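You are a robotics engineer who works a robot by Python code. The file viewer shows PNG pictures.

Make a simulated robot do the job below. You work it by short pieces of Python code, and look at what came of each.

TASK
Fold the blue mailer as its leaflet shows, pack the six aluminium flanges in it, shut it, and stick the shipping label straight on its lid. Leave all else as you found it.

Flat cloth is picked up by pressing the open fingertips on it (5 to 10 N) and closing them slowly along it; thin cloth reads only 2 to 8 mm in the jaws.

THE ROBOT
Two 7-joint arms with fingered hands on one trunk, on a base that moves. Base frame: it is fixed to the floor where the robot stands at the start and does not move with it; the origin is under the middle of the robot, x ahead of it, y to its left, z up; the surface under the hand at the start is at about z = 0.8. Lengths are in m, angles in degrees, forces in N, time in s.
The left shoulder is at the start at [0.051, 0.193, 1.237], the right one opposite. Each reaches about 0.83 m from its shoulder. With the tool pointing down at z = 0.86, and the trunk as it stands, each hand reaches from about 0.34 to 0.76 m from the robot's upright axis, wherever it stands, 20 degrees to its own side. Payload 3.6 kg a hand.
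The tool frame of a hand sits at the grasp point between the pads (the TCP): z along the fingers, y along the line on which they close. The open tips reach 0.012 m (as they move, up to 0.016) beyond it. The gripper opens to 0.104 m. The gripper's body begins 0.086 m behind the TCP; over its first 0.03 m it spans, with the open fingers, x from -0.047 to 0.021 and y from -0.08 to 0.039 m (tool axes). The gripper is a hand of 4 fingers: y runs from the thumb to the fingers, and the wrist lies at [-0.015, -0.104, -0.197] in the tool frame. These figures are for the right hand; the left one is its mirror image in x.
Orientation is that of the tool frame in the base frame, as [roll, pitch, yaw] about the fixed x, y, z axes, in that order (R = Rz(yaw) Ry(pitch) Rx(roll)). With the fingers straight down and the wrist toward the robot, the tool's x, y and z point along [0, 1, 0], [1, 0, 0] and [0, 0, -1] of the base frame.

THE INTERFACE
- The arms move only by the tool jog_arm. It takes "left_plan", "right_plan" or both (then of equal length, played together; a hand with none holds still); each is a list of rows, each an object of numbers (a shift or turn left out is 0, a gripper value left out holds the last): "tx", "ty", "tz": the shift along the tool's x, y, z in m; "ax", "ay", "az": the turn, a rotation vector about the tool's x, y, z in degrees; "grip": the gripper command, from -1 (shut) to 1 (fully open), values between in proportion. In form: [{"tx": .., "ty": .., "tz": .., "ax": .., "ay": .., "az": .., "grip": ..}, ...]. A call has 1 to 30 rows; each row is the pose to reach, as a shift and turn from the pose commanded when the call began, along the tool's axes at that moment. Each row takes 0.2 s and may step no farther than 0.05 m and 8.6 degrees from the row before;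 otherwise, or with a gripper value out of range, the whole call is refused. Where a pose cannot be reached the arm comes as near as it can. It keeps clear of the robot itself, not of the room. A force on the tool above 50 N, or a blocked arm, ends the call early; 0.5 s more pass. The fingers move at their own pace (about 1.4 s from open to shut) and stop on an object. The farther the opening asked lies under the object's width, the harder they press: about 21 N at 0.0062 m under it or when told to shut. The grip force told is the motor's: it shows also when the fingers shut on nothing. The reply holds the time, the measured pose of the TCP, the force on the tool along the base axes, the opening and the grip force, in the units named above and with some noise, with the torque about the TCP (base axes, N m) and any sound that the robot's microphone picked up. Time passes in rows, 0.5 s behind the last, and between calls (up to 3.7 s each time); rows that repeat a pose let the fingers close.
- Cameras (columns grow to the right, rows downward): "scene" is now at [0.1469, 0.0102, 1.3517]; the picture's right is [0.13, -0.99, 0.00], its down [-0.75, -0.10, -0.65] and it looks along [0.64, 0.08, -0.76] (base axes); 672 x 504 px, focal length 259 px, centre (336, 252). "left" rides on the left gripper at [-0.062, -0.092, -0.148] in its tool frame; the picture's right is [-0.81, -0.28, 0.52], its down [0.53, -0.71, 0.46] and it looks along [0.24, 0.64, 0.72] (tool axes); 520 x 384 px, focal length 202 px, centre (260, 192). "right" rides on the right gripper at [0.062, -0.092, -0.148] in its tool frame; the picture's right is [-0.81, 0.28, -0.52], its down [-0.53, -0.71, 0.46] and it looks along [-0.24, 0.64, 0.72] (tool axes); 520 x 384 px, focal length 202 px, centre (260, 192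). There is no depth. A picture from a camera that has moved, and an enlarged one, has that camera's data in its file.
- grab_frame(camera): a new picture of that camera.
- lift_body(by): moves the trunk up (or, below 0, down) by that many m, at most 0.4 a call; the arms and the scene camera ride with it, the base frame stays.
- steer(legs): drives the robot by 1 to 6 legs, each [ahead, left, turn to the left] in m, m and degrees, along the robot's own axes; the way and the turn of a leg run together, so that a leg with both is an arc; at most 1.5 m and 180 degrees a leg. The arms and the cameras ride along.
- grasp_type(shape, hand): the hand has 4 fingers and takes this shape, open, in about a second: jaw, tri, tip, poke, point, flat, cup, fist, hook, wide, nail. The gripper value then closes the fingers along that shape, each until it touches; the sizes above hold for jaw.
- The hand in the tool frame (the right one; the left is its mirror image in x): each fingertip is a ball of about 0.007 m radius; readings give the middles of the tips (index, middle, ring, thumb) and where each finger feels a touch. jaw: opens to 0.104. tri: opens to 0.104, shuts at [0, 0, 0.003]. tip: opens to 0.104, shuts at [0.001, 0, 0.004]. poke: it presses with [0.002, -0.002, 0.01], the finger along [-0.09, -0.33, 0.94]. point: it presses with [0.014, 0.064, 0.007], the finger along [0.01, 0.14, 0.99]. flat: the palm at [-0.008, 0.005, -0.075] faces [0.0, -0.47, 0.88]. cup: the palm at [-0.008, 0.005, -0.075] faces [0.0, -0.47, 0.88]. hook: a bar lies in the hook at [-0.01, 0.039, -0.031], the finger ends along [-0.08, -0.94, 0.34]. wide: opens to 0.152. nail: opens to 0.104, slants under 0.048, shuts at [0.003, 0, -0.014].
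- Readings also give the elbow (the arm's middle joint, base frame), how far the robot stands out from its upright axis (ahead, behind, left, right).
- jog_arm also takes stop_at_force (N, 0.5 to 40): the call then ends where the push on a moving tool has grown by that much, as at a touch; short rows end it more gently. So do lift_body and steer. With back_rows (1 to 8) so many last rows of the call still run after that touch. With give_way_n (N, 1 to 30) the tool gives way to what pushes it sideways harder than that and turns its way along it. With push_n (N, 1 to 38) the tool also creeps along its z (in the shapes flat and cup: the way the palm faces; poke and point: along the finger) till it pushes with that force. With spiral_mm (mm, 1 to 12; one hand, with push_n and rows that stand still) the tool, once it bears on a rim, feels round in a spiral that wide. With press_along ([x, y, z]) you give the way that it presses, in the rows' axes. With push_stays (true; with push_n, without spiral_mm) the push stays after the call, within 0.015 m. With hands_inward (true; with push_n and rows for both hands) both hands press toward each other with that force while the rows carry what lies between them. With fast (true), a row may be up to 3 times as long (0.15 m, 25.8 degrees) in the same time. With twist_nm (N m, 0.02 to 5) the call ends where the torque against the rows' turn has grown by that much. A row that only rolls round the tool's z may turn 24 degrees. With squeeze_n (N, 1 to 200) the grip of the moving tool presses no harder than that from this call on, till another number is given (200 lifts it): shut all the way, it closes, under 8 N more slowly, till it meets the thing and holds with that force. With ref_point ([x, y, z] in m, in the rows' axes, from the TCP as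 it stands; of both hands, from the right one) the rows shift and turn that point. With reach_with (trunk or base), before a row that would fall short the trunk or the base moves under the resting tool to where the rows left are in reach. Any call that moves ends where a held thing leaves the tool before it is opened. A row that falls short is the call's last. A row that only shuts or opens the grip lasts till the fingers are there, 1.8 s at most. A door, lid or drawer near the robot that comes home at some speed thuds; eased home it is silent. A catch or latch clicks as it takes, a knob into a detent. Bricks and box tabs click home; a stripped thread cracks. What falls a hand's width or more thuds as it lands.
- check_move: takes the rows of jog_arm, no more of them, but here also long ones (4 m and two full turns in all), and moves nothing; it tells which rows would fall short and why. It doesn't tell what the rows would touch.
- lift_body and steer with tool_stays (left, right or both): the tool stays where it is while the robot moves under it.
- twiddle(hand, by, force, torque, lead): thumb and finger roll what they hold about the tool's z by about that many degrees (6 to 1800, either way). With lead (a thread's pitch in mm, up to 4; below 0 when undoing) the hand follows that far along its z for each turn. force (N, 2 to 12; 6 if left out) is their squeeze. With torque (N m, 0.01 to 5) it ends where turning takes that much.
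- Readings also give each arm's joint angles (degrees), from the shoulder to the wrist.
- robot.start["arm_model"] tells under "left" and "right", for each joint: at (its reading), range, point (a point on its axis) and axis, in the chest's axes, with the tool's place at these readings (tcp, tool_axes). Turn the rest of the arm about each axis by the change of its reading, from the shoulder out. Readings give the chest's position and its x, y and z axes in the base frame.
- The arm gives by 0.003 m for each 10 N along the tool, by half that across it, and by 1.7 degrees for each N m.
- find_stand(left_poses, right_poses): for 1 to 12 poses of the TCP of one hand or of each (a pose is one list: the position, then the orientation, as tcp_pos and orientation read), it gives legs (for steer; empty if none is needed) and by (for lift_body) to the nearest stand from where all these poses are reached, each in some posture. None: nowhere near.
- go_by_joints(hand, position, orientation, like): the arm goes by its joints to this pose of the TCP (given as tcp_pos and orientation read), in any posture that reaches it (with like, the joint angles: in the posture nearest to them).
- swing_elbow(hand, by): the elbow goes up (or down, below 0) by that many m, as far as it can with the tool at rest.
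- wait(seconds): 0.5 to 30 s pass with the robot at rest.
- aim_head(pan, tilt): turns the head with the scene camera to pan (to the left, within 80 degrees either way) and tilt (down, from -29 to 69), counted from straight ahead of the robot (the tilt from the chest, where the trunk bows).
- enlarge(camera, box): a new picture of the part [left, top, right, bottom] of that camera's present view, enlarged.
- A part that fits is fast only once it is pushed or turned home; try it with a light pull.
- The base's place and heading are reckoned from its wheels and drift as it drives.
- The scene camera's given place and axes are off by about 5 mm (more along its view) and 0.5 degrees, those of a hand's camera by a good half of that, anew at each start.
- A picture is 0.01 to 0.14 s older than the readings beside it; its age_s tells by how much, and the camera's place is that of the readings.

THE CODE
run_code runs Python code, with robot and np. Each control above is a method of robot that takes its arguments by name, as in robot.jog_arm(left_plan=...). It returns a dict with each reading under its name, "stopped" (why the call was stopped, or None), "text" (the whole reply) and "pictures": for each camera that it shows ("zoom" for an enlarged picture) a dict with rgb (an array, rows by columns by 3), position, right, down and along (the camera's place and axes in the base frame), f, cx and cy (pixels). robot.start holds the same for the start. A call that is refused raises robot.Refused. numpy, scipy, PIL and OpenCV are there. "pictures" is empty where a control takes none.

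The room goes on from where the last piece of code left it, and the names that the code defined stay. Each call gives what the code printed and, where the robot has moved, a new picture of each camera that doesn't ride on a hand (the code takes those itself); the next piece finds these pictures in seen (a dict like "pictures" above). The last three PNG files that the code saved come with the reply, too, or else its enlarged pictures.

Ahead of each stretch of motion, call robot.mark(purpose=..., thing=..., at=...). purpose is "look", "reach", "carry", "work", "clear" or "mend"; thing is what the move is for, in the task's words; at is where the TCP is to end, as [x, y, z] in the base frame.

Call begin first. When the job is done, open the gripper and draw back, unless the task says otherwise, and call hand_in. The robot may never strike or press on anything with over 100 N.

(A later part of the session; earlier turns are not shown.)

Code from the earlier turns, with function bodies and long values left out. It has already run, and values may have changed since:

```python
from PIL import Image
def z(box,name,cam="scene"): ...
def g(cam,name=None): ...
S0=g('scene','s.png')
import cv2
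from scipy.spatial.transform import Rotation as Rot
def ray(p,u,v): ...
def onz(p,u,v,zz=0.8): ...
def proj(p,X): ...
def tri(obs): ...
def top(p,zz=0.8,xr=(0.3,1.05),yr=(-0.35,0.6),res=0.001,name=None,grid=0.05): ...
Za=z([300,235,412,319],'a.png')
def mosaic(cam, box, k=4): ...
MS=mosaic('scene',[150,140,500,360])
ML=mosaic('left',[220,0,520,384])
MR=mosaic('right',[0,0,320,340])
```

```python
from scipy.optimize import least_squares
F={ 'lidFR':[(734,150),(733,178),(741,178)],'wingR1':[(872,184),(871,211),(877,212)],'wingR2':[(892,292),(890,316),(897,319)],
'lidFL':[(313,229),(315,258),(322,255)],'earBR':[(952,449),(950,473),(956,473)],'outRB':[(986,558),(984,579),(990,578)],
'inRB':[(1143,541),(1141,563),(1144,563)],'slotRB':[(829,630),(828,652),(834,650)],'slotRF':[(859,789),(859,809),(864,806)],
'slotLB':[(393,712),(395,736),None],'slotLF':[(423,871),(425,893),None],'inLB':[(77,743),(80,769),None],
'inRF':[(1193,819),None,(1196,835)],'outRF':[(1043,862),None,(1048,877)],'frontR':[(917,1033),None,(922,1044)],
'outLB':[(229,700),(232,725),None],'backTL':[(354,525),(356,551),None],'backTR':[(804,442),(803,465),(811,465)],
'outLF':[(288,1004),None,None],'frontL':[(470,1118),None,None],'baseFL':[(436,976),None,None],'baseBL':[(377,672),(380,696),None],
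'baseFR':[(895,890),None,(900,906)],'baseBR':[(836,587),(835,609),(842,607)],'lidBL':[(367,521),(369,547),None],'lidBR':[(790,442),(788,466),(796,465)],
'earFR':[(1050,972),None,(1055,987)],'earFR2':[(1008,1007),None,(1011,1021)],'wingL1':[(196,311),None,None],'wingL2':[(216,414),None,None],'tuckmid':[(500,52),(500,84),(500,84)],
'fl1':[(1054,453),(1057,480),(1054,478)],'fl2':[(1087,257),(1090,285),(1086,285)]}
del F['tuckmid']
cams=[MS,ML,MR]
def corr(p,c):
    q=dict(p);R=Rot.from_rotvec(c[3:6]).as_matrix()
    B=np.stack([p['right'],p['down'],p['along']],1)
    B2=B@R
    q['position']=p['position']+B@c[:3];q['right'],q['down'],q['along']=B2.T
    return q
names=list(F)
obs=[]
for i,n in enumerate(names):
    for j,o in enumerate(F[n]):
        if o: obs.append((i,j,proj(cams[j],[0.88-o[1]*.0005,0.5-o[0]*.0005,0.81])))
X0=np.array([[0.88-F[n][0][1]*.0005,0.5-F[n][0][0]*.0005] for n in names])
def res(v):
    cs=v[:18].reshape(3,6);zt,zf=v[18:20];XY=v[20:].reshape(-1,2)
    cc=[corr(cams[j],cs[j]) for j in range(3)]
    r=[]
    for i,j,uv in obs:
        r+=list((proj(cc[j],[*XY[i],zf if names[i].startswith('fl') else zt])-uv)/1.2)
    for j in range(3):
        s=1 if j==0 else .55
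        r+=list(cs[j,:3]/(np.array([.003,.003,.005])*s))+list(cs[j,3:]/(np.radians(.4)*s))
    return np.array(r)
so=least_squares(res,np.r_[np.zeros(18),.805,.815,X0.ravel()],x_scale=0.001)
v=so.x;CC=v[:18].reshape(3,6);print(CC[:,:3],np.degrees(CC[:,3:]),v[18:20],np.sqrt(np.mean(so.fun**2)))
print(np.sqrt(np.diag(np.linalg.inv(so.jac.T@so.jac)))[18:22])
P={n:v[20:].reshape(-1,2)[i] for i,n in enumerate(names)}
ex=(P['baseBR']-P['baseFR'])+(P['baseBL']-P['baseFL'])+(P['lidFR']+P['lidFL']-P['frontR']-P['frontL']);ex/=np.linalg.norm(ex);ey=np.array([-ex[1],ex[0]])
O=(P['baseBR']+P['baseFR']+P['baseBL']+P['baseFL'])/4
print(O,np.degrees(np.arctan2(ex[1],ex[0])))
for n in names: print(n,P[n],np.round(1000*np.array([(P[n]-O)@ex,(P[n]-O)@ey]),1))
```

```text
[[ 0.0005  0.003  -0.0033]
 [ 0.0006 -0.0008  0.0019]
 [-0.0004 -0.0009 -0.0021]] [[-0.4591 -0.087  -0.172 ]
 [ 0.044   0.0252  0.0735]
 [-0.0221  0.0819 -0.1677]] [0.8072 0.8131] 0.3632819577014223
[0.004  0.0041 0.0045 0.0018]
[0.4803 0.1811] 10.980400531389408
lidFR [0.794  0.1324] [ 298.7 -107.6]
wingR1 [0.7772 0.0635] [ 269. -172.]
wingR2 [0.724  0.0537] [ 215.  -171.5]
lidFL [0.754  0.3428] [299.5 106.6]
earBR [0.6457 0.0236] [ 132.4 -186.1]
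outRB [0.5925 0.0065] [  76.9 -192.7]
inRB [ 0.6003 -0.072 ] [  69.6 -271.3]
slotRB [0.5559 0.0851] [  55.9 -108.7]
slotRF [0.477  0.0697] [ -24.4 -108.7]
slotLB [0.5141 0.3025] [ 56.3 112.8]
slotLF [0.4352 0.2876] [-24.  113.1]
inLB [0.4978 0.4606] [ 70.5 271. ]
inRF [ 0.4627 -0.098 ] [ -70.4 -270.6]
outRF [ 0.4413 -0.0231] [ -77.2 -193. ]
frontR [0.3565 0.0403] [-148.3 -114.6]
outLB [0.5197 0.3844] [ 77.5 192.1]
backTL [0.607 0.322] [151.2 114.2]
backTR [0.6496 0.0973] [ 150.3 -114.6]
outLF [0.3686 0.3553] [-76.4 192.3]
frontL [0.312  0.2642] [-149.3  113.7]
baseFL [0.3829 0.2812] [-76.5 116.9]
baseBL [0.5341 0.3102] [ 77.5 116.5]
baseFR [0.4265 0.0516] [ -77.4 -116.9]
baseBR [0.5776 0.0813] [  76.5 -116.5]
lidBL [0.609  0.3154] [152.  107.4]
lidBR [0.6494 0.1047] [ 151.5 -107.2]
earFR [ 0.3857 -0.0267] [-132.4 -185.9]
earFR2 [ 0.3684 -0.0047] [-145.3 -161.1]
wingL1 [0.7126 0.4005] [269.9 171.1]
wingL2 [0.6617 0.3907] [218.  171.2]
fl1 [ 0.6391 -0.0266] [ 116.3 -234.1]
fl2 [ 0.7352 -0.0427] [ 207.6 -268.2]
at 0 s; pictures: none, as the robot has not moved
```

```python
AM=robot.start['arm_model']
ST=dict(robot.start)
R0m=np.array([[0,1,0],[1,0,0],[0,0,-1.]]).T
def rz(a): return Rot.from_euler('z',a,degrees=True).as_matrix()
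def ry(a): return Rot.from_euler('y',a,degrees=True).as_matrix()
def rx(a): return Rot.from_euler('x',a,degrees=True).as_matrix()
BOX=dict(O=np.array([O[0],O[1],0.807]),h=11.0)
def W(p,B=None):
    B=B or BOX; return B['O']+rz(B['h'])@(np.array(p,float)/1000)
def Bx(X,B=None):
    B=B or BOX; return (np.array(X,float)-B['O'])@rz(B['h'])*1000
def ORI(yaw=0,pitch=0,roll=0,B=None):
    B=B or BOX; return rz(B['h']+yaw)@ry(-pitch)@rx(roll)@R0m
def eul(R): return [float(x) for x in Rot.from_matrix(R).as_euler('xyz',degrees=True)]
def mat(e): return Rot.from_euler('xyz',e,degrees=True).as_matrix()
def fk(h,q):
    m=AM[h];R=np.eye(3);t=np.zeros(3);pts=[]
    for i in range(7):
        a=np.array(m['axis'][i]);a=a/np.linalg.norm(a);p=np.array(m['point'][i])
        pts.append(R@p+t)
        Ri=Rot.from_rotvec(a*np.radians(q[i]-m['at'][i])).as_matrix()
        t=R@(p-Ri@p)+t;R=R@Ri
    return R@np.array(m['tcp'])+t,R@np.array(m['tool_axes']).T,np.array(pts)
def chest(S): return np.array(S['chest position']),np.array(S['chest axes']).T
def ik(h,p,R,q0,ch):
    c,A=ch;pc=A.T@(p-c);Rc=A.T@R
    lo,hi=np.array(AM[h]['range']).T
    def f(q):
        a,b,_=fk(h,q)
        return np.r_[(a-pc)*1000,np.degrees(Rot.from_matrix(b@Rc.T).as_rotvec())*3,(q-q0)*0.01*np.array([1,2,2,1,.5,.5,.3])]
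    s=least_squares(f,np.clip(q0,lo+1,hi-1),bounds=(lo,hi))
    return s.x,np.linalg.norm(s.fun[:6]),fk(h,s.x)[2]@A.T+c
for h in('left','right'):
    c,A=chest(ST);a,b,pts=fk(h,ST[h+'_joint angles']);print(A@a+c,eul(A@b),(pts@A.T+c)[[3,5]])
def row(p0,R0_,p,R,grip=None):
    d=R0_.T@(p-p0);a=np.degrees(Rot.from_matrix(R0_.T@R).as_rotvec())
    r=dict(tx=float(d[0]),ty=float(d[1]),tz=float(d[2]),ax=float(a[0]),ay=float(a[1]),az=float(a[2]))
    if grip is not None: r['grip']=float(grip)
    return r
def chk(h,poses,S=None):
    S=S or ST
    p0=np.array(S[h+'_tcp_pos']);R0_=mat(S[h+'_orientation'])
    return robot.check_move(**{h+'_plan':[row(p0,R0_,p,R) for p,R in poses]})
for D in (0.50,0.56):
    Bv=dict(O=np.array([D,0,0.807]),h=0)
    for nm,h,p,o in [('front','right',(-125,-40,-10),(20,20,0)),('front30','right',(-125,-40,-10),(0,35,0)),('hold','left',(-10,60,10),(-45,0,0)),('wing','right',(230,-160,10),(80,15,0)),('side','right',(0,-255,10),(90,15,0)),('pinch','right',(0,-113,25),(90,0,0)),('ear','right',(60,-190,45),(80,40,0))]:
        r=chk(h,[(W(p,Bv),ORI(*o,B=Bv))])
        q,e,pts=ik(h,W(p,Bv),ORI(*o,B=Bv),np.array(ST[h+'_joint angles']),chest(ST))
        print(D,nm,r['text'][:260].replace('\n',' | '),'\n   ',np.round(q),round(e,1),'elbow',np.round(Bx(pts[3],Bv)),'wrist',np.round(Bx(pts[5],Bv)))
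```

```text
[0.5414 0.2594 1.031 ] [-179.93777916475702, 0.01628943393654219, 90.0406536250224] [[0.2423 0.304  1.0162]
 [0.4372 0.2743 1.2283]]
[ 0.4771 -0.1267  1.0221] [179.96137856059113, -0.10400890923955788, 89.96000619901692] [[ 0.2401 -0.2861  1.0059]
 [ 0.3725 -0.142   1.2193]]
0.5 front every row is in reach | right fingertips at the last pose, as now bent (base frame): [[0.424, -0.016, 0.815], [0.431, -0.031, 0.814], [0.435, -0.048, 0.818], [0.322, -0.059, 0.776]] 
    [  5.  20. -32. 121. -14. -43.  26.] 0.0 elbow [-507. -284.  137.] wrist [-275. -111.  140.]
0.5 front30 every row is in reach | right fingertips at the last pose, as now bent (base frame): [[0.423, -0.034, 0.829], [0.424, -0.051, 0.828], [0.422, -0.068, 0.832], [0.326, -0.04, 0.762]] 
    [  3.  15. -42. 111. -69. -46.  76.] 0.0 elbow [-527. -257.  134.] wrist [-324.  -55.   92.]
0.5 hold every row is in reach | left fingertips at the last pose, as now bent (base frame): [[0.527, 0.015, 0.814], [0.54, 0.026, 0.813], [0.552, 0.037, 0.817], [0.448, 0.102, 0.815]] 
    [ 36.   7. -16.  98.  28. -76. -27.] 0.0 elbow [-343.  223.  138.] wrist [-73. 144. 207.]
0.5 wing right hand would fall short: row 1 (row 1: the arm is stretched; short by 0.081 m and 20.0 degrees; the last pose is in reach with the trunk moved by -0.35 m; with reach_with the robot looks for a place from which the rows are in reach) | right fingertips at the 
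    [  84.   11.  -38.   11.   94.  -56. -104.] 78.3 elbow [-162. -235.  311.] wrist [ 102. -274.  201.]
0.5 side every row is in reach | right fingertips at the last pose, as now bent (base frame): [[0.492, -0.199, 0.83], [0.509, -0.198, 0.829], [0.526, -0.199, 0.833], [0.498, -0.312, 0.8]] 
    [  58.   30.  -15.   48.   85.  -94. -101.] 0.0 elbow [-262. -344.  229.] wrist [  15. -407.  174.]
0.5 pinch every row is in reach | right fingertips at the last pose, as now bent (base frame): [[0.492, -0.056, 0.83], [0.509, -0.055, 0.829], [0.526, -0.055, 0.833], [0.498, -0.173, 0.831]] 
    [ 54.  19. -22.  76.  63. -90. -71.] 0.0 elbow [-266. -282.  193.] wrist [  15. -217.  222.]
0.5 ear right hand would fall short: row 1 (row 1: the arm is stretched; short by 0.004 m and 1.0 degrees; the last pose is in reach with the trunk moved by -0.1 m; with reach_with the robot looks for a place from which the rows are in reach) | right fingertips at the l 
    [  74.   21.  -18.   11.  105.  -92. -116.] 3.5 elbow [-198. -298.  275.] wrist [  34. -395.  132.]
0.56 front every row is in reach | right fingertips at the last pose, as now bent (base frame): [[0.484, -0.016, 0.815], [0.491, -0.031, 0.814], [0.495, -0.048, 0.818], [0.382, -0.059, 0.776]] 
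    [ 16.  18. -32. 113.  -7. -44.  23.] 0.0 elbow [-514. -274.  128.] wrist [-275. -111.  140.]
0.56 front30 every row is in reach | right fingertips at the last pose, as now bent (base frame): [[0.483, -0.035, 0.828], [0.484, -0.052, 0.828], [0.482, -0.069, 0.831], [0.386, -0.04, 0.762]] 
    [ 12.  13. -40. 105. -61. -45.  72.] 0.0 elbow [-538. -247.  124.] wrist [-324.  -55.   92.]
0.56 hold every row is in reach | left fingertips at the last pose, as now bent (base frame): [[0.587, 0.015, 0.814], [0.6, 0.026, 0.813], [0.612, 0.037, 0.817], [0.508, 0.102, 0.815]] 
    [ 46.   4. -14.  82.  29. -73. -31.] 0.0 elbow [-352.  208.  160.] wrist [-73. 144. 207.]
0.56 wing right hand would fall short: row 1 (row 1: the arm is stretched; short by 0.124 m and 26.0 degrees; no clear posture reaches the last pose from here; it does with the base 0.2 m ahead and 0.0 to the left and the trunk moved by -0.15; with reach_with the robot  
    [  86.   10.  -48.   11.  104.  -46. -104.] 116.5 elbow [-220. -227.  314.] wrist [  47. -258.  207.]
0.56 side right hand would fall short: row 1 (row 1: the arm is stretched; short by 0.011 m and 4.0 degrees; the last pose is in reach with the trunk moved by -0.15 m; with reach_with the robot looks for a place from which the rows are in reach) | right fingertips at the  
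    [  80.   22.  -21.   11.   79.  -89. -117.] 11.4 elbow [-245. -301.  301.] wrist [  -1. -400.  181.]
0.56 pinch every row is in reach | right fingertips at the last pose, as now bent (base frame): [[0.552, -0.056, 0.829], [0.569, -0.055, 0.828], [0.586, -0.055, 0.832], [0.558, -0.173, 0.83]] 
    [ 67.  13. -23.  52.  62. -87. -81.] 0.0 elbow [-272. -253.  235.] wrist [  15. -217.  222.]
0.56 ear right hand would fall short: row 1 (row 1: the arm is stretched; short by 0.026 m and 10.0 degrees; the last pose is in reach with the trunk moved by -0.2 m; with reach_with the robot looks for a place from which the rows are in reach) | right fingertips at the  
    [  77.   20.  -23.   11.  108.  -82. -115.] 33.4 elbow [-248. -289.  287.] wrist [  -7. -378.  154.]
at 0 s; pictures: scene
```

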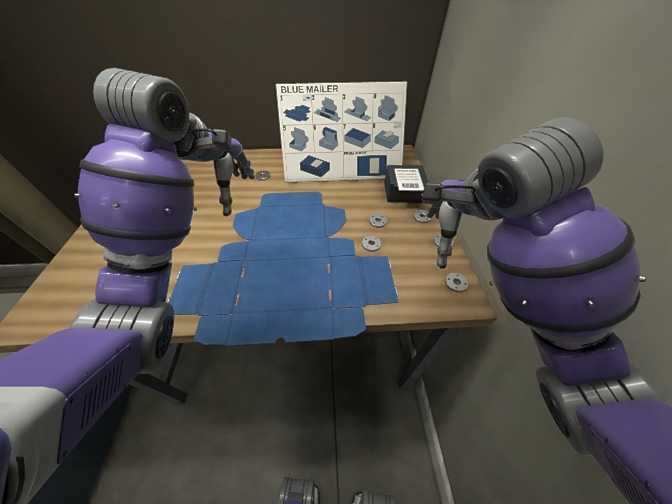

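```python
def cor(p,cam):
    return corr(p,CC[{'scene':0,'left':1,'right':2}[cam]])
S0c=cor(S0,'scene')
for nm,uv,zz in [('legL',(372/2,805/2),0),('legR',(802/2,778/2),0),('wall',(862/2,870/2),0),('wall2',(895/2,1000/2),0),('tabR',(992/2,636/2),.805),('tabRB',(826/2,291/2),.805),('tabL',(95/2,527/2),.805),('leafL',(571/2,364/2),.805),('leafR',(770/2,357/2),.805),('disp',(775/2,403/2),.805),('foot',(300,480),0.3)]:
    print(nm,np.round(Bx(onz(S0c,*uv,zz))))
for D in (0.42,0.45):
    Bv=dict(O=np.array([D,0,0.807]),h=0)
    for nm,h,p,o in [('front','right',(-125,-40,-10),(20,15,0)),('front0','right',(-125,-40,-10),(0,15,0)),('hold','left',(-10,60,10),(-45,0,0)),('wing','right',(230,-160,10),(60,15,0)),('wing45','right',(200,-150,10),(45,15,0)),('side','right',(0,-255,10),(90,15,0)),('pinch','right',(0,-113,25),(90,0,0)),('ear','right',(60,-190,45),(80,40,0))]:
        r=chk(h,[(W(p,Bv),ORI(*o,B=Bv))])
        q,e,pts=ik(h,W(p,Bv),ORI(*o,B=Bv),np.array(ST[h+'_joint angles']),chest(ST))
        print(D,nm,r['text'].split('\n')[0][:200],'\n   ',np.round(q),round(e,1),'elbow',np.round(Bx(pts[3],Bv)),'wrist',np.round(Bx(pts[5],Bv)))
```

```text
legL [ -85.  565. -807.]
legR [ -90. -429. -807.]
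wall [-274. -518. -807.]
wall2 [-476. -520. -807.]
tabR [-122. -484.   -2.]
tabRB [ 662. -493.   -2.]
tabL [102. 634.  -2.]
leafL [432.  27.  -2.]
leafR [ 432. -332.   -2.]
disp [ 303. -316.   -2.]
foot [-380.    6. -507.]
0.42 front every row is in reach 
    [ -6.  21. -35. 129. -21. -47.  28.] 0.0 elbow [-485. -292.  157.] wrist [-263. -106.  154.]
0.42 front0 every row is in reach 
    [ -4.  16. -43. 126. -46. -61.  53.] 0.0 elbow [-481. -260.  146.] wrist [-277.  -55.  154.]
0.42 hold every row is in reach 
    [ 23.  11. -17. 115.  26. -78. -22.] 0.0 elbow [-333.  241.  123.] wrist [-73. 144. 207.]
0.42 wing every row is in reach 
    [ 80.  12. -20.  12.  82. -61. -93.] 0.7 elbow [ -92. -249.  296.] wrist [ 166. -299.  174.]
0.42 wing45 every row is in reach 
    [ 54.  20. -20.  63.  65. -52. -51.] 0.0 elbow [-184. -291.  198.] wrist [ 103. -268.  174.]
0.42 side every row is in reach 
    [ 37.  37.  -8.  76.  89. -92. -91.] 0.0 elbow [-272. -377.  196.] wrist [  15. -407.  174.]
0.42 pinch every row is in reach 
    [ 39.  24. -19.  98.  63. -91. -63.] 0.0 elbow [-253. -309.  164.] wrist [  15. -217.  222.]
0.42 ear every row is in reach 
    [ 44.  31. -11.  61. 111. -84. -97.] 0.0 elbow [-240. -350.  193.] wrist [  39. -396.  129.]
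0.45 front every row is in reach 
    [ -1.  21. -34. 127. -17. -49.  26.] 0.0 elbow [-488. -288.  146.] wrist [-263. -106.  154.]
0.45 front0 every row is in reach 
    [  1.  15. -42. 124. -41. -63.  51.] 0.0 elbow [-484. -257.  136.] wrist [-277.  -55.  154.]
0.45 hold every row is in reach 
    [ 28.   9. -17. 109.  27. -78. -24.] 0.0 elbow [-336.  235.  127.] wrist [-73. 144. 207.]
0.45 wing right hand would fall short: row 1 (row 1: the arm is stretched; short by 0.02 m and 4.0 degrees; the last pose is in reach with the trunk moved by -0.15 m; with reach_with the robot looks for a place 
    [ 81.  11. -23.  11.  83. -56. -93.] 18.4 elbow [-118. -242.  300.] wrist [ 141. -288.  180.]
0.45 wing45 every row is in reach 
    [ 62.  17. -21.  50.  68. -51. -58.] 0.0 elbow [-183. -275.  219.] wrist [ 103. -268.  174.]
0.45 side every row is in reach 
    [ 45.  35. -11.  67.  88. -93. -94.] 0.0 elbow [-270. -367.  204.] wrist [  15. -407.  174.]
0.45 pinch every row is in reach 
    [ 45.  22. -20.  91.  63. -91. -65.] 0.0 elbow [-258. -300.  172.] wrist [  15. -217.  222.]
0.45 ear every row is in reach 
    [  52.   29.  -14.   50.  110.  -87. -100.] 0.0 elbow [-234. -337.  207.] wrist [  39. -396.  129.]
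at 0 s; pictures: scene
```

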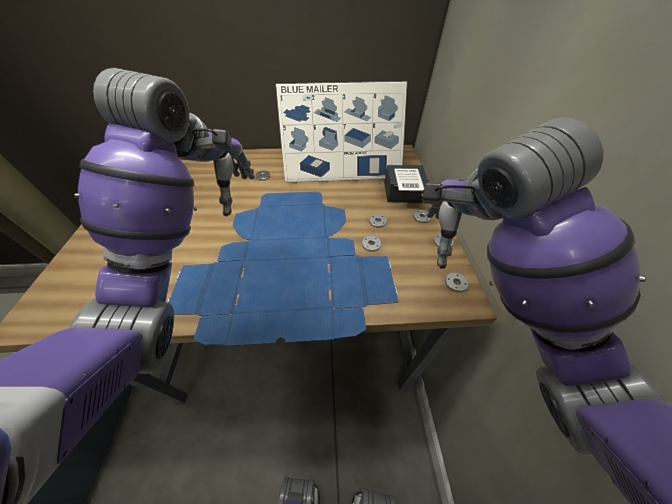

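```python
def upd(r):
    for k,v_ in r.items():
        if k not in('pictures','text'): ST[k]=v_
    return r
robot.mark(purpose="reach",thing="blue mailer",at=[0.565,-0.02+0.17,1.02])
r=upd(robot.steer(legs=[[0.080,0.093,10.8]]))
r=upd(robot.grasp_type(shape='nail',hand='right'))
r=upd(robot.grasp_type(shape='nail',hand='left'))
print(r['text'])
L1=g('left','l.png');R1=g('right','r.png')
```

```text
t: 3.6
left_tcp_pos: [0.5526, 0.4597, 1.0307]
left_orientation: [-179.9, 0.0, 101.1]
left_contact_force: [0.2, 0.7, -0.1]
left_ft_torque: [0.01, 0.01, 0.0]
left_grip_width: 0.0979
left_finger_force: 0.1
left_shape: nail
left_fingertips: [[0.0003, 0.0577, 0.0019], [0.0095, -0.0033, -0.0466], [0.0254, -0.007, -0.0525], [0.001, -0.0595, 0.0018]]
left_joint angles: [56.3, 21.1, -1.1, 109.4, 21.9, -105.8, 8.2]
left_elbow: [0.2503, 0.4468, 1.0161]
right_tcp_pos: [0.5622, 0.0672, 1.0212]
right_orientation: [-180.0, 0.0, 101.1]
right_contact_force: [-0.8, 0.3, -0.8]
right_ft_torque: [0.0, 0.0, 0.01]
right_grip_width: 0.1039
right_finger_force: 0.1
right_shape: nail
right_fingertips: [[0.0004, 0.0581, 0.002], [-0.009, -0.0035, -0.0468], [-0.0253, -0.0068, -0.0547], [-0.0003, -0.0606, 0.002]]
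right_joint angles: [55.3, 19.5, -23.9, 125.8, 18.1, -113.7, 33.6]
right_elbow: [0.3599, -0.134, 1.0056]
trunk travel left (down, up): [-0.465, 0.072]
robot x, y, heading: [0.0718, 0.0988, 11.3]
stands out: [0.609, 0.26, 0.367, 0.354]
chest position: [0.1016, 0.1069, 1.2433]
chest axes: [[0.9146, 0.1793, -0.3624], [-0.1924, 0.9813, 0.0], [0.3556, 0.0697, 0.932]]
head pan, tilt: [7.3, 49.4]
at 4 s; pictures: scene, l.png, r.png
```

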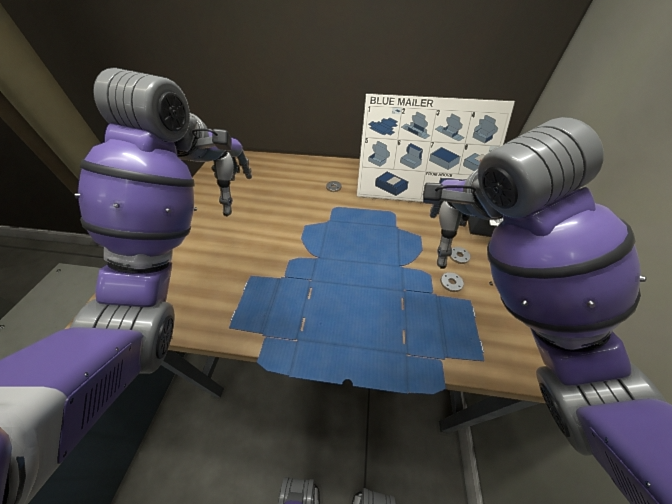

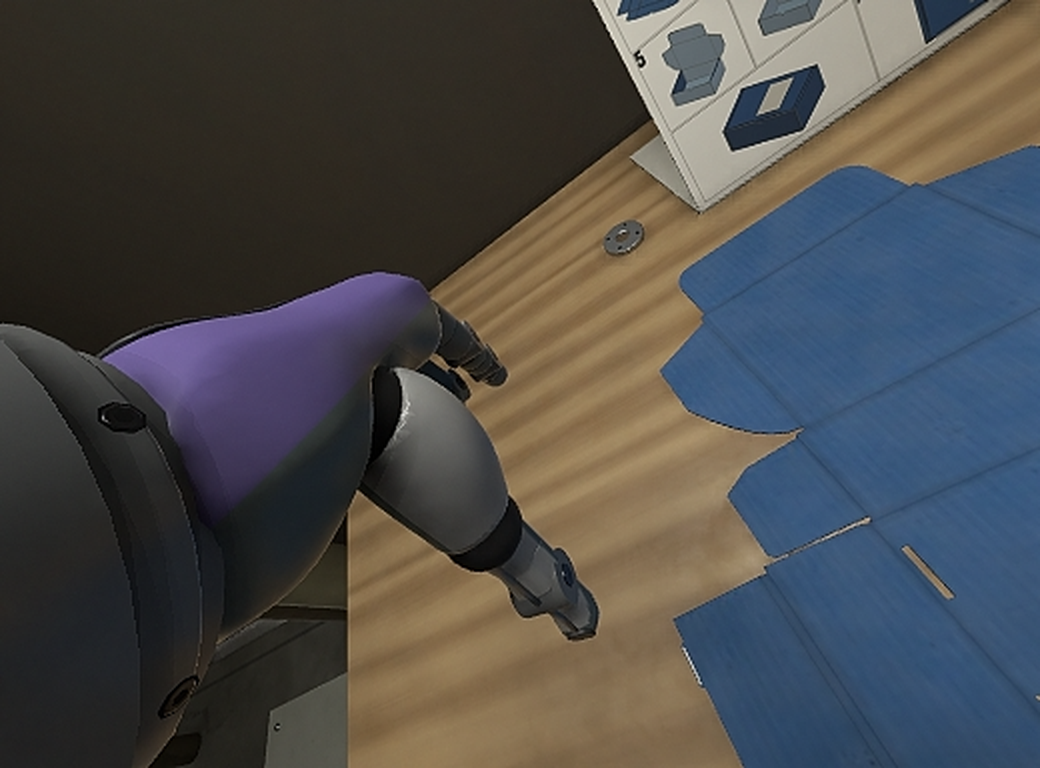

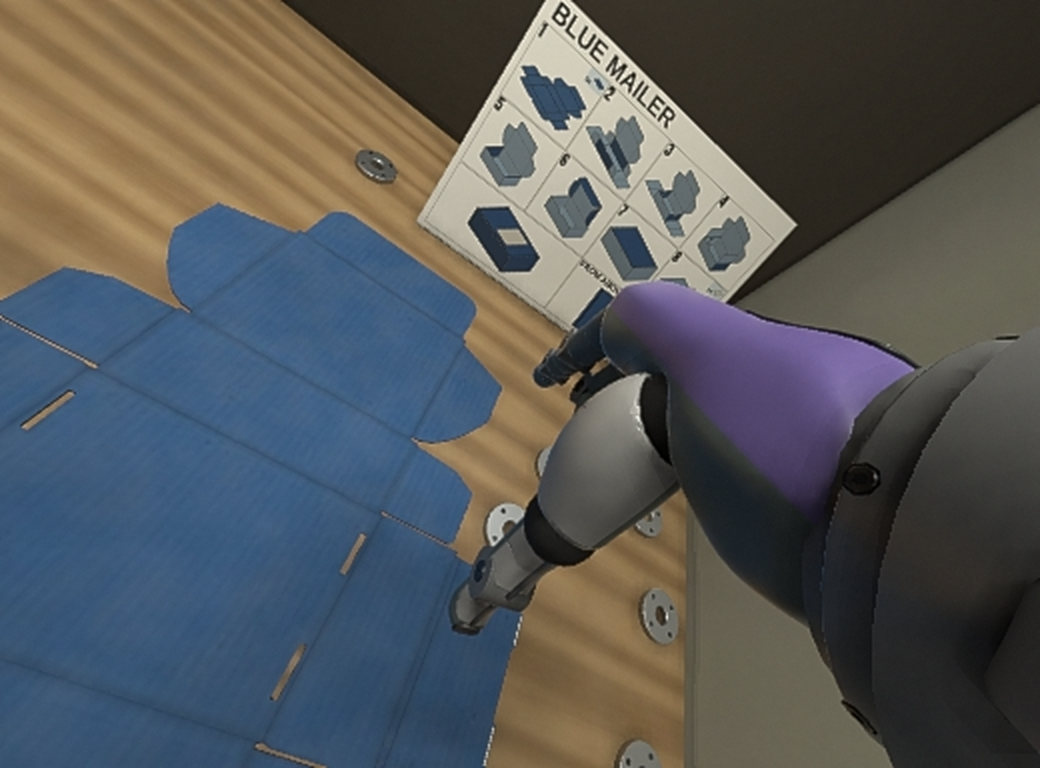

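```python
def H4(R=np.eye(3),t=(0,0,0)):
    T=np.eye(4);T[:3,:3]=R;T[:3,3]=t;return T
def hinge(pt,axis,a):
    R=Rot.from_rotvec(np.array(axis,float)*np.radians(a)).as_matrix();pt=np.array([pt[0],pt[1],-1.0]);return H4(R,pt-R@pt)
def frames(A):
    a=lambda k:A.get(k,0)
    T={'base':np.eye(4)}
    T['f']=hinge((-77,0),(0,1,0),a('f'));T['b']=hinge((77,0),(0,-1,0),a('b'))
    T['l']=T['b']@hinge((151.5,0),(0,-1,0),a('l'));T['t']=T['l']@hinge((299,0),(0,-1,0),a('t'))
    for s,n in((1,'L'),(-1,'R')):
        ax=(s,0,0)
        T['eF'+n]=T['f']@hinge((0,114*s),ax,a('eF'+n));T['eB'+n]=T['b']@hinge((0,114*s),ax,a('eB'+n))
        T['w'+n]=T['l']@hinge((0,106.5*s),ax,a('w'+n))
        T['s'+n]=hinge((0,116.7*s),ax,a('s'+n));T['r'+n]=T['s'+n]@hinge((0,192.5*s),ax,a('r'+n));T['i'+n]=T['r'+n]@hinge((0,199.5*s),ax,a('i'+n))
    return T
POLY={'base':[(-77,-116.7),(77,-116.7),(77,116.7),(-77,116.7)],'f':[(-77,-114),(-149,-114),(-149,114),(-77,114)],'b':[(77,-114),(151.5,-114),(151.5,114),(77,114)],
'l':[(151.5,-107),(299,-107),(299,107),(151.5,107)],'t':[(299,-101),(343,-101),(352,-96),(357,-84),(357,84),(352,96),(343,101),(299,101)]}
for s,n in((1,'L'),(-1,'R')):
    m=lambda L:[(u,v*s) for u,v in L]
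    POLY['eF'+n]=m([(-79,114),(-79,183),(-82,186),(-132.4,186),(-145.3,161),(-148,114)])
    POLY['eB'+n]=m([(79,114),(79,183),(82,186),(132.4,186),(145.3,161),(148.5,114)])
    POLY['w'+n]=m([(152,107),(155,118),(163,131),(185,153),(216,171.5),(269.5,171.5),(293,107)])
    POLY['s'+n]=m([(-77,116.7),(-77,192.5),(77,192.5),(77,116.7)])
    POLY['r'+n]=m([(-73.5,192.5),(-73.5,199.5),(73.5,199.5),(73.5,192.5)])
    POLY['i'+n]=m([(-73.5,199.5),(-70.3,271),(-54,271),(-53,274),(-27,274),(-26,271),(26,271),(27,274),(53,274),(54,271),(70.3,271),(73.5,199.5)])
def panels(A):
    T=frames(A)
    return {k:(np.c_[np.array(POLY[k],float),np.zeros(len(POLY[k])),np.ones(len(POLY[k]))]@T[k].T)[:,:3] for k in POLY}
def Wn(Pts,B=None):
    B=B or BOX; return B['O']+np.array(Pts,float)/1000@rz(B['h']).T
def overlay(p,A,name,k=1,B=None,pts=None,only=None):
    im=np.ascontiguousarray(cv2.resize(p['rgb'],None,fx=k,fy=k,interpolation=cv2.INTER_CUBIC))
    if A is not None:
      for n,q in panels(A).items():
        if only and n not in only: continue
        X=Wn(q,B)
        if ((X-p['position'])@p['along']).min()<0.01: continue
        uv=proj(p,X)*k-.5
        cv2.polylines(im,[np.round(uv*8).astype(np.int32)],True,(255,255,0),1,cv2.LINE_AA,3)
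    for X in (pts if pts is not None else []):
        uv=proj(p,X)*k-.5;cv2.circle(im,tuple(int(round(x)) for x in uv),3,(255,0,0),-1)
    Image.fromarray(im).save(name)
def zc(box,cam='scene'):
    return cor(robot.enlarge(camera=cam,box=[float(x) for x in box])['pictures']['zoom'],cam)
def gc(cam): return cor(robot.grab_frame(camera=cam)['pictures'][cam],cam)
ANG={}
overlay(zc([215,195,495,405]),ANG,'a.png',2)
overlay(gc('right'),ANG,'b.png',2)
overlay(gc('left'),ANG,'c.png',2)
```

```text
at 8 s; pictures: a.png, b.png, c.png
```

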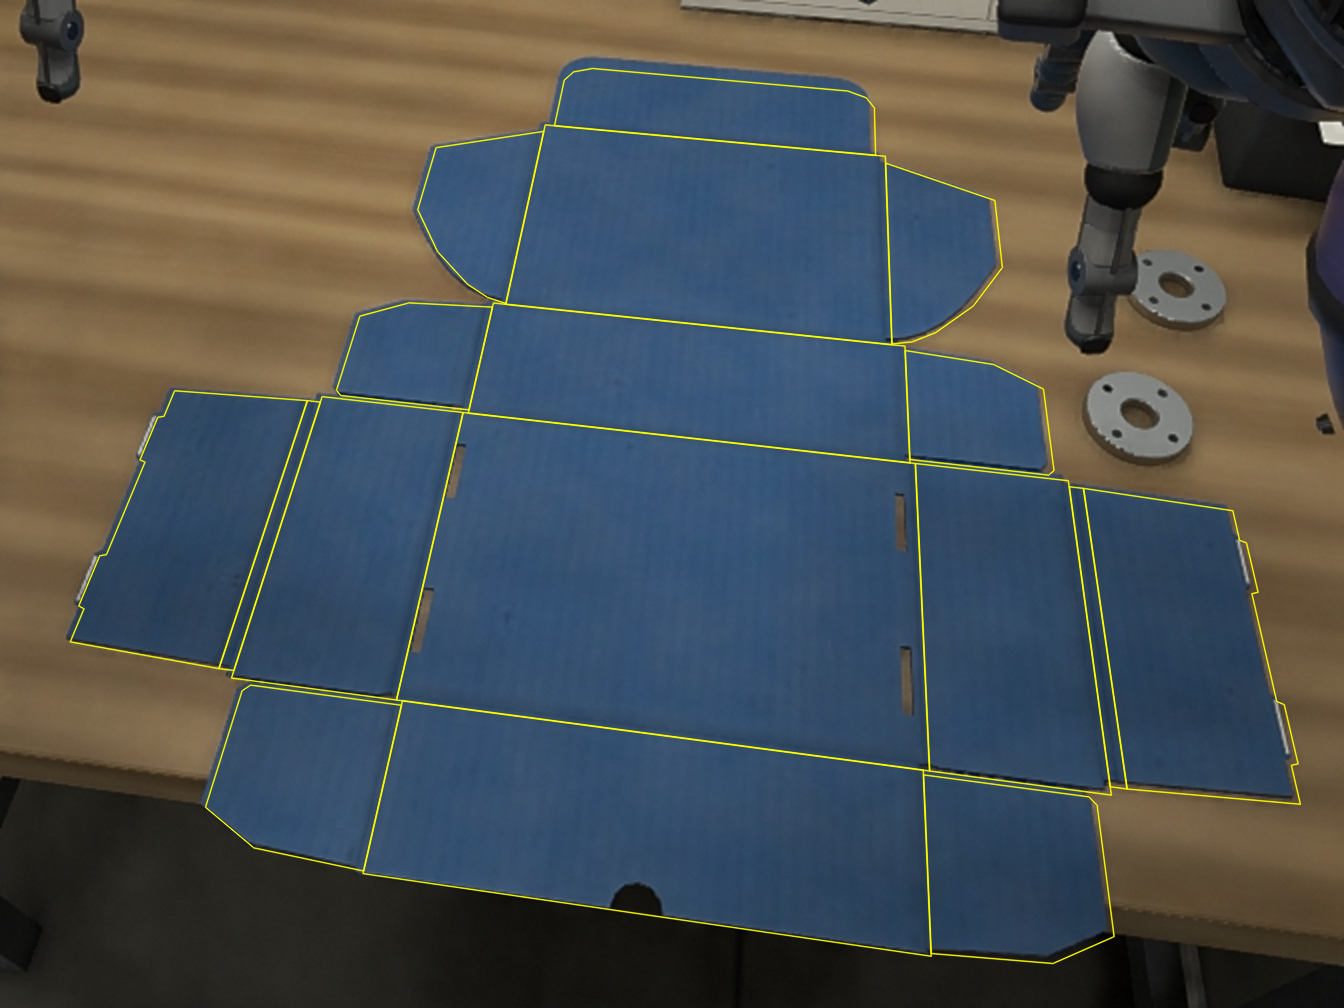

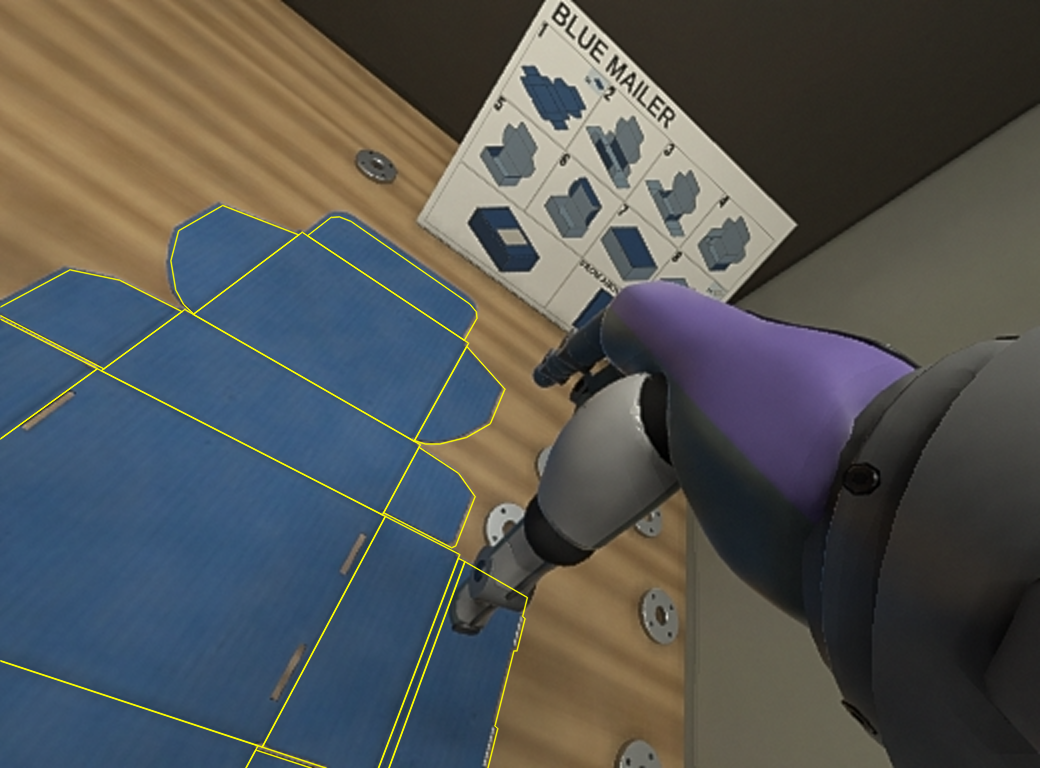

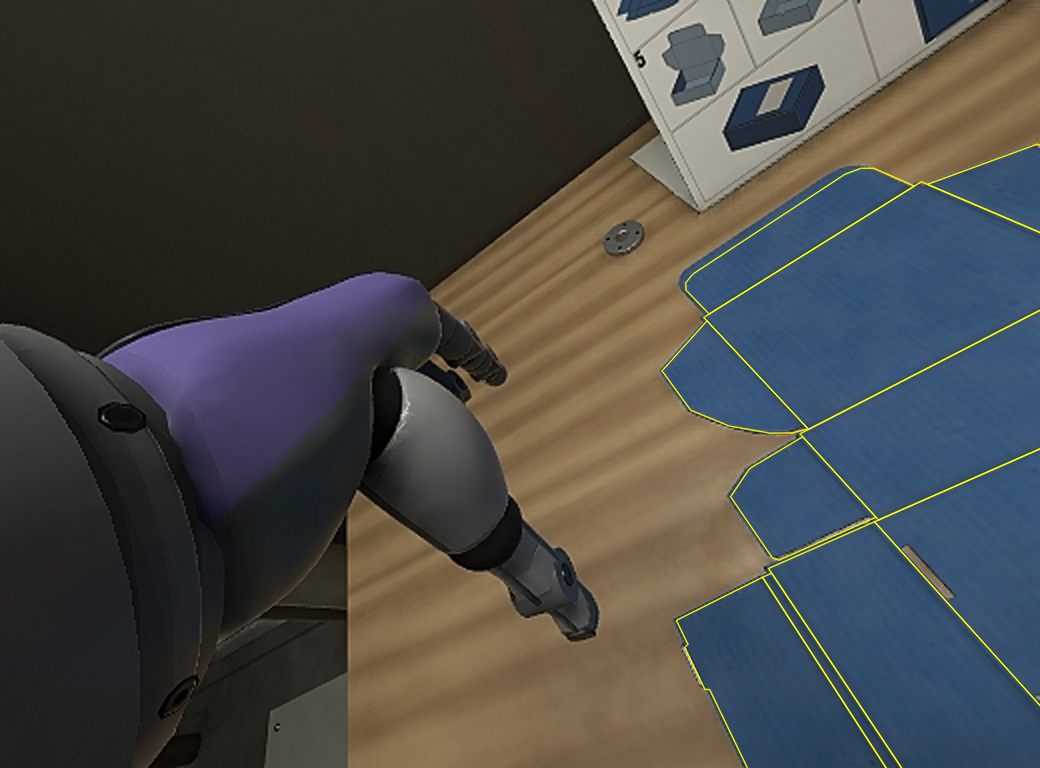

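```python
BOX['O']=W((0.7,2.7,0))
POLY['t']=[(299,-101),(348,-101),(362,-95),(368,-81),(368,81),(362,95),(348,101),(299,101)]
from scipy.spatial.transform import Slerp
from scipy.interpolate import PchipInterpolator
CMD={}
def sync(h): CMD[h]=[np.array(ST[h+'_tcp_pos']),mat(ST[h+'_orientation'])]
GR={'left':1.0,'right':1.0}
sync('left');sync('right')
def gv(mm): return float(np.clip(mm/52-1,-1,1))
def ang(A,B): return np.degrees(np.linalg.norm(Rot.from_matrix(A.T@B).as_rotvec()))
def path(h,wps,step=40,astep=7.5,n=None,smooth=True,start=None):
    # wps: (p,R[,grip]); returns poses evenly spaced along a smooth path
    p0,Rr=start[:2] if start else CMD[h]
    Ps=[p0];Rs=[Rr];G=[start[2] if start else GR[h]]
    for w in wps:
        Ps.append(np.array(w[0],float));Rs.append(w[1]);G.append(w[2] if len(w)>2 and w[2] is not None else G[-1])
    s=[0]
    for i in range(1,len(Ps)):
        s.append(s[-1]+max(np.linalg.norm(Ps[i]-Ps[i-1])*1000/step,ang(Rs[i],Rs[i-1])/astep,0.05))
    s=np.array(s);N=n or max(1,int(np.ceil(s[-1]-1e-6)))
    while True:
        tt=np.linspace(0,s[-1],N+1);tt[-1]=s[-1]
        pp=PchipInterpolator(s,np.array(Ps))(tt) if smooth and len(Ps)>2 else np.stack([np.interp(tt,s,np.array(Ps)[:,k]) for k in range(3)],1)
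        if np.linalg.norm(np.diff(pp,axis=0),axis=1).max()<0.049 or n: break
        N+=1
    RR=Slerp(s,Rot.from_matrix(np.array(Rs)))(tt).as_matrix();gg=np.interp(tt,s,G)
    return [(pp[i],RR[i],float(gg[i])) for i in range(1,N+1)]
def brief(r,hs=('left','right')):
    if r.get('stopped'): print('STOPPED:',r['stopped'])
    known=('t:','left_','right_','trunk travel','robot x','stands out','chest','head pan')
    for l in r['text'].split('\n'):
        if not l.startswith(known): print('  >',l)
    for h in hs:
        print(h,'B',np.round(Bx(ST[h+'_tcp_pos']),1),'F',np.round(np.array(ST[h+'_contact_force'])@rz(BOX['h']),1),'w',ST[h+'_grip_width'],'gf',ST[h+'_finger_force'],'err',np.round((np.array(ST[h+'_tcp_pos'])-CMD[h][0])@rz(BOX['h'])*1000,1),round(ang(CMD[h][1],mat(ST[h+'_orientation'])),1),'elb',np.round(Bx(ST[h+'_elbow'])),{k[len(h)+1:]:v for k,v in r.items() if k.startswith(h) and ('touch' in k or 'mean' in k)})
def run(left=None,right=None,quiet=False,**kw):
    pl={h:list(x) for h,x in(('left',left),('right',right)) if x}
    N=max(len(x) for x in pl.values())
    for h in pl: pl[h]+=[pl[h][-1]]*(N-len(pl[h]))
    nch=int(np.ceil(N/30));sz=int(np.ceil(N/nch))
    for i in range(0,N,sz):
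        args={}
        for h,x in pl.items():
            rows=[]
            for p,R,gq in x[i:i+sz]:
                rows.append(row(*CMD[h],p,R,gq if abs(gq-GR[h])>1e-6 else None));GR[h]=gq
            args[h+'_plan']=rows
        r=upd(robot.jog_arm(**args,**kw))
        for h,x in pl.items():
            last=x[i:i+sz][-1]
            if r['stopped'] or 'push_n' in kw or 'give_way_n' in kw or 'reach_with' in kw and np.linalg.norm(last[0]-ST[h+'_tcp_pos'])>.004:
                sync(h);F_=np.array(ST[h+'_contact_force'])
                if np.linalg.norm(F_)>1.5:
                    zt=CMD[h][1][:,2];CMD[h][0]=CMD[h][0]-0.00015*F_-0.00015*(F_@zt)*zt
            else: CMD[h]=[last[0].copy(),last[1].copy()]
        if r['stopped']: break
    if not quiet: brief(r,list(pl))
    return r
def both(lw,rw,**k):
    n=max(len(path('left',lw,**k)),len(path('right',rw,**k)))
    return dict(left=path('left',lw,n=n,**k),right=path('right',rw,n=n,**k))
def check(h,poses):
    out=[]
    idx=sorted(set(np.linspace(0,len(poses)-1,min(30,len(poses))).round().astype(int)))
    r=robot.check_move(**{h+'_plan':[row(*CMD[h],poses[i][0],poses[i][1]) for i in idx]})
    return r['text'].split('\n')[0][:400]
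def mark(purpose,thing,p): robot.mark(purpose=purpose,thing=thing,at=[float(x) for x in p])
lw=[(W((40,170,150)),ORI(-35),gv(40)),(W((5,75,30)),ORI(-70),gv(40))]
rw=[(W((-60,-85,150)),ORI(5,10),gv(40)),(W((-140,-65,40)),ORI(10,22),gv(40))]
b=both(lw,rw)
print(len(b['left']),check('left',b['left']),check('right',b['right']))
mark('reach','blue mailer',W((-140,-65,40)))
r=run(**b)
print(r['text'])
a=zc([200,150,360,330],'right');overlay(a,None,'a.png',2)
a=zc([170,150,330,330],'left');overlay(a,None,'b.png',2)
overlay(gc('left'),ANG,'c.png',2)
```

```text
10 every row is in reach right hand would fall short: row 4, 5, 6, 7, 8, 9, 10 (row 4: joint 4 at its end (1 is at the shoulder); short by 0.018 m and 1.0 degrees; another posture of the arm reaches the last pose; with reach_with the robot looks for a place from which the rows are in reach)
  > right hand out of reach, approached as far as the arm can: row 4 (row 4: joint 4 at its end (1 is at the shoulder); short by 0.018 m and 1.0 degrees)
  > left joints allow a turn about the tool's z of: [190.0, -100.0]
  > right joints allow a turn about the tool's z of: [10.0, -260.0]
left B [ 50.3 187.5 165.5] F [-0.  -0.2 -0.1] w 0.0554 gf 1.3 err [ 45.3 112.5 135.5] 42.0 elb [-241.  300.  166.] {}
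right B [-22.9 -95.2 174.6] F [ 0.2 -0.2 -0.8] w 0.0576 gf 7.7 err [117.1 -30.2 134.6] 16.5 elb [-250. -304.  157.] {}
t: 11.5
left_tcp_pos: [0.4941, 0.3775, 0.9725]
left_orientation: [179.8, -0.1, 73.0]
left_contact_force: [0.0, -0.2, -0.1]
left_ft_torque: [-0.03, -0.01, -0.01]
left_grip_width: 0.0554
left_finger_force: 1.3
left_shape: nail
left_fingertips: [[-0.0005, 0.0347, -0.0078], [0.0089, -0.0042, -0.0472], [0.0251, -0.0075, -0.0547], [-0.0011, -0.0351, -0.0095]]
left_joint angles: [41.1, 21.2, -1.2, 121.7, 37.4, -101.2, -6.9]
left_elbow: [0.1869, 0.4328, 0.9732]
right_tcp_pos: [0.4761, 0.086, 0.9816]
right_orientation: [173.1, -0.1, 104.2]
right_contact_force: [0.2, -0.2, -0.8]
right_ft_torque: [-0.02, 0.01, -0.02]
right_grip_width: 0.0576
right_finger_force: 7.7
right_shape: nail
right_fingertips: [[0.0005, 0.0342, -0.0089], [-0.009, -0.0035, -0.0468], [-0.0253, -0.0068, -0.0547], [0.001, -0.0377, -0.0045]]
right_joint angles: [39.6, 22.5, -34.0, 143.9, 4.8, -109.1, 39.5]
right_elbow: [0.2935, -0.162, 0.9639]
right hand out of reach, approached as far as the arm can: row 4 (row 4: joint 4 at its end (1 is at the shoulder); short by 0.018 m and 1.0 degrees)
left joints allow a turn about the tool's z of: [190.0, -100.0]
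right joints allow a turn about the tool's z of: [10.0, -260.0]
trunk travel left (down, up): [-0.465, 0.072]
robot x, y, heading: [0.0718, 0.0988, 11.3]
stands out: [0.53, 0.26, 0.369, 0.369]
chest position: [0.1018, 0.107, 1.2433]
chest axes: [[0.9146, 0.1793, -0.3624], [-0.1924, 0.9813, 0.0], [0.3557, 0.0698, 0.932]]
head pan, tilt: [7.3, 49.4]
at 11 s; pictures: scene, a.png, b.png, c.png
```

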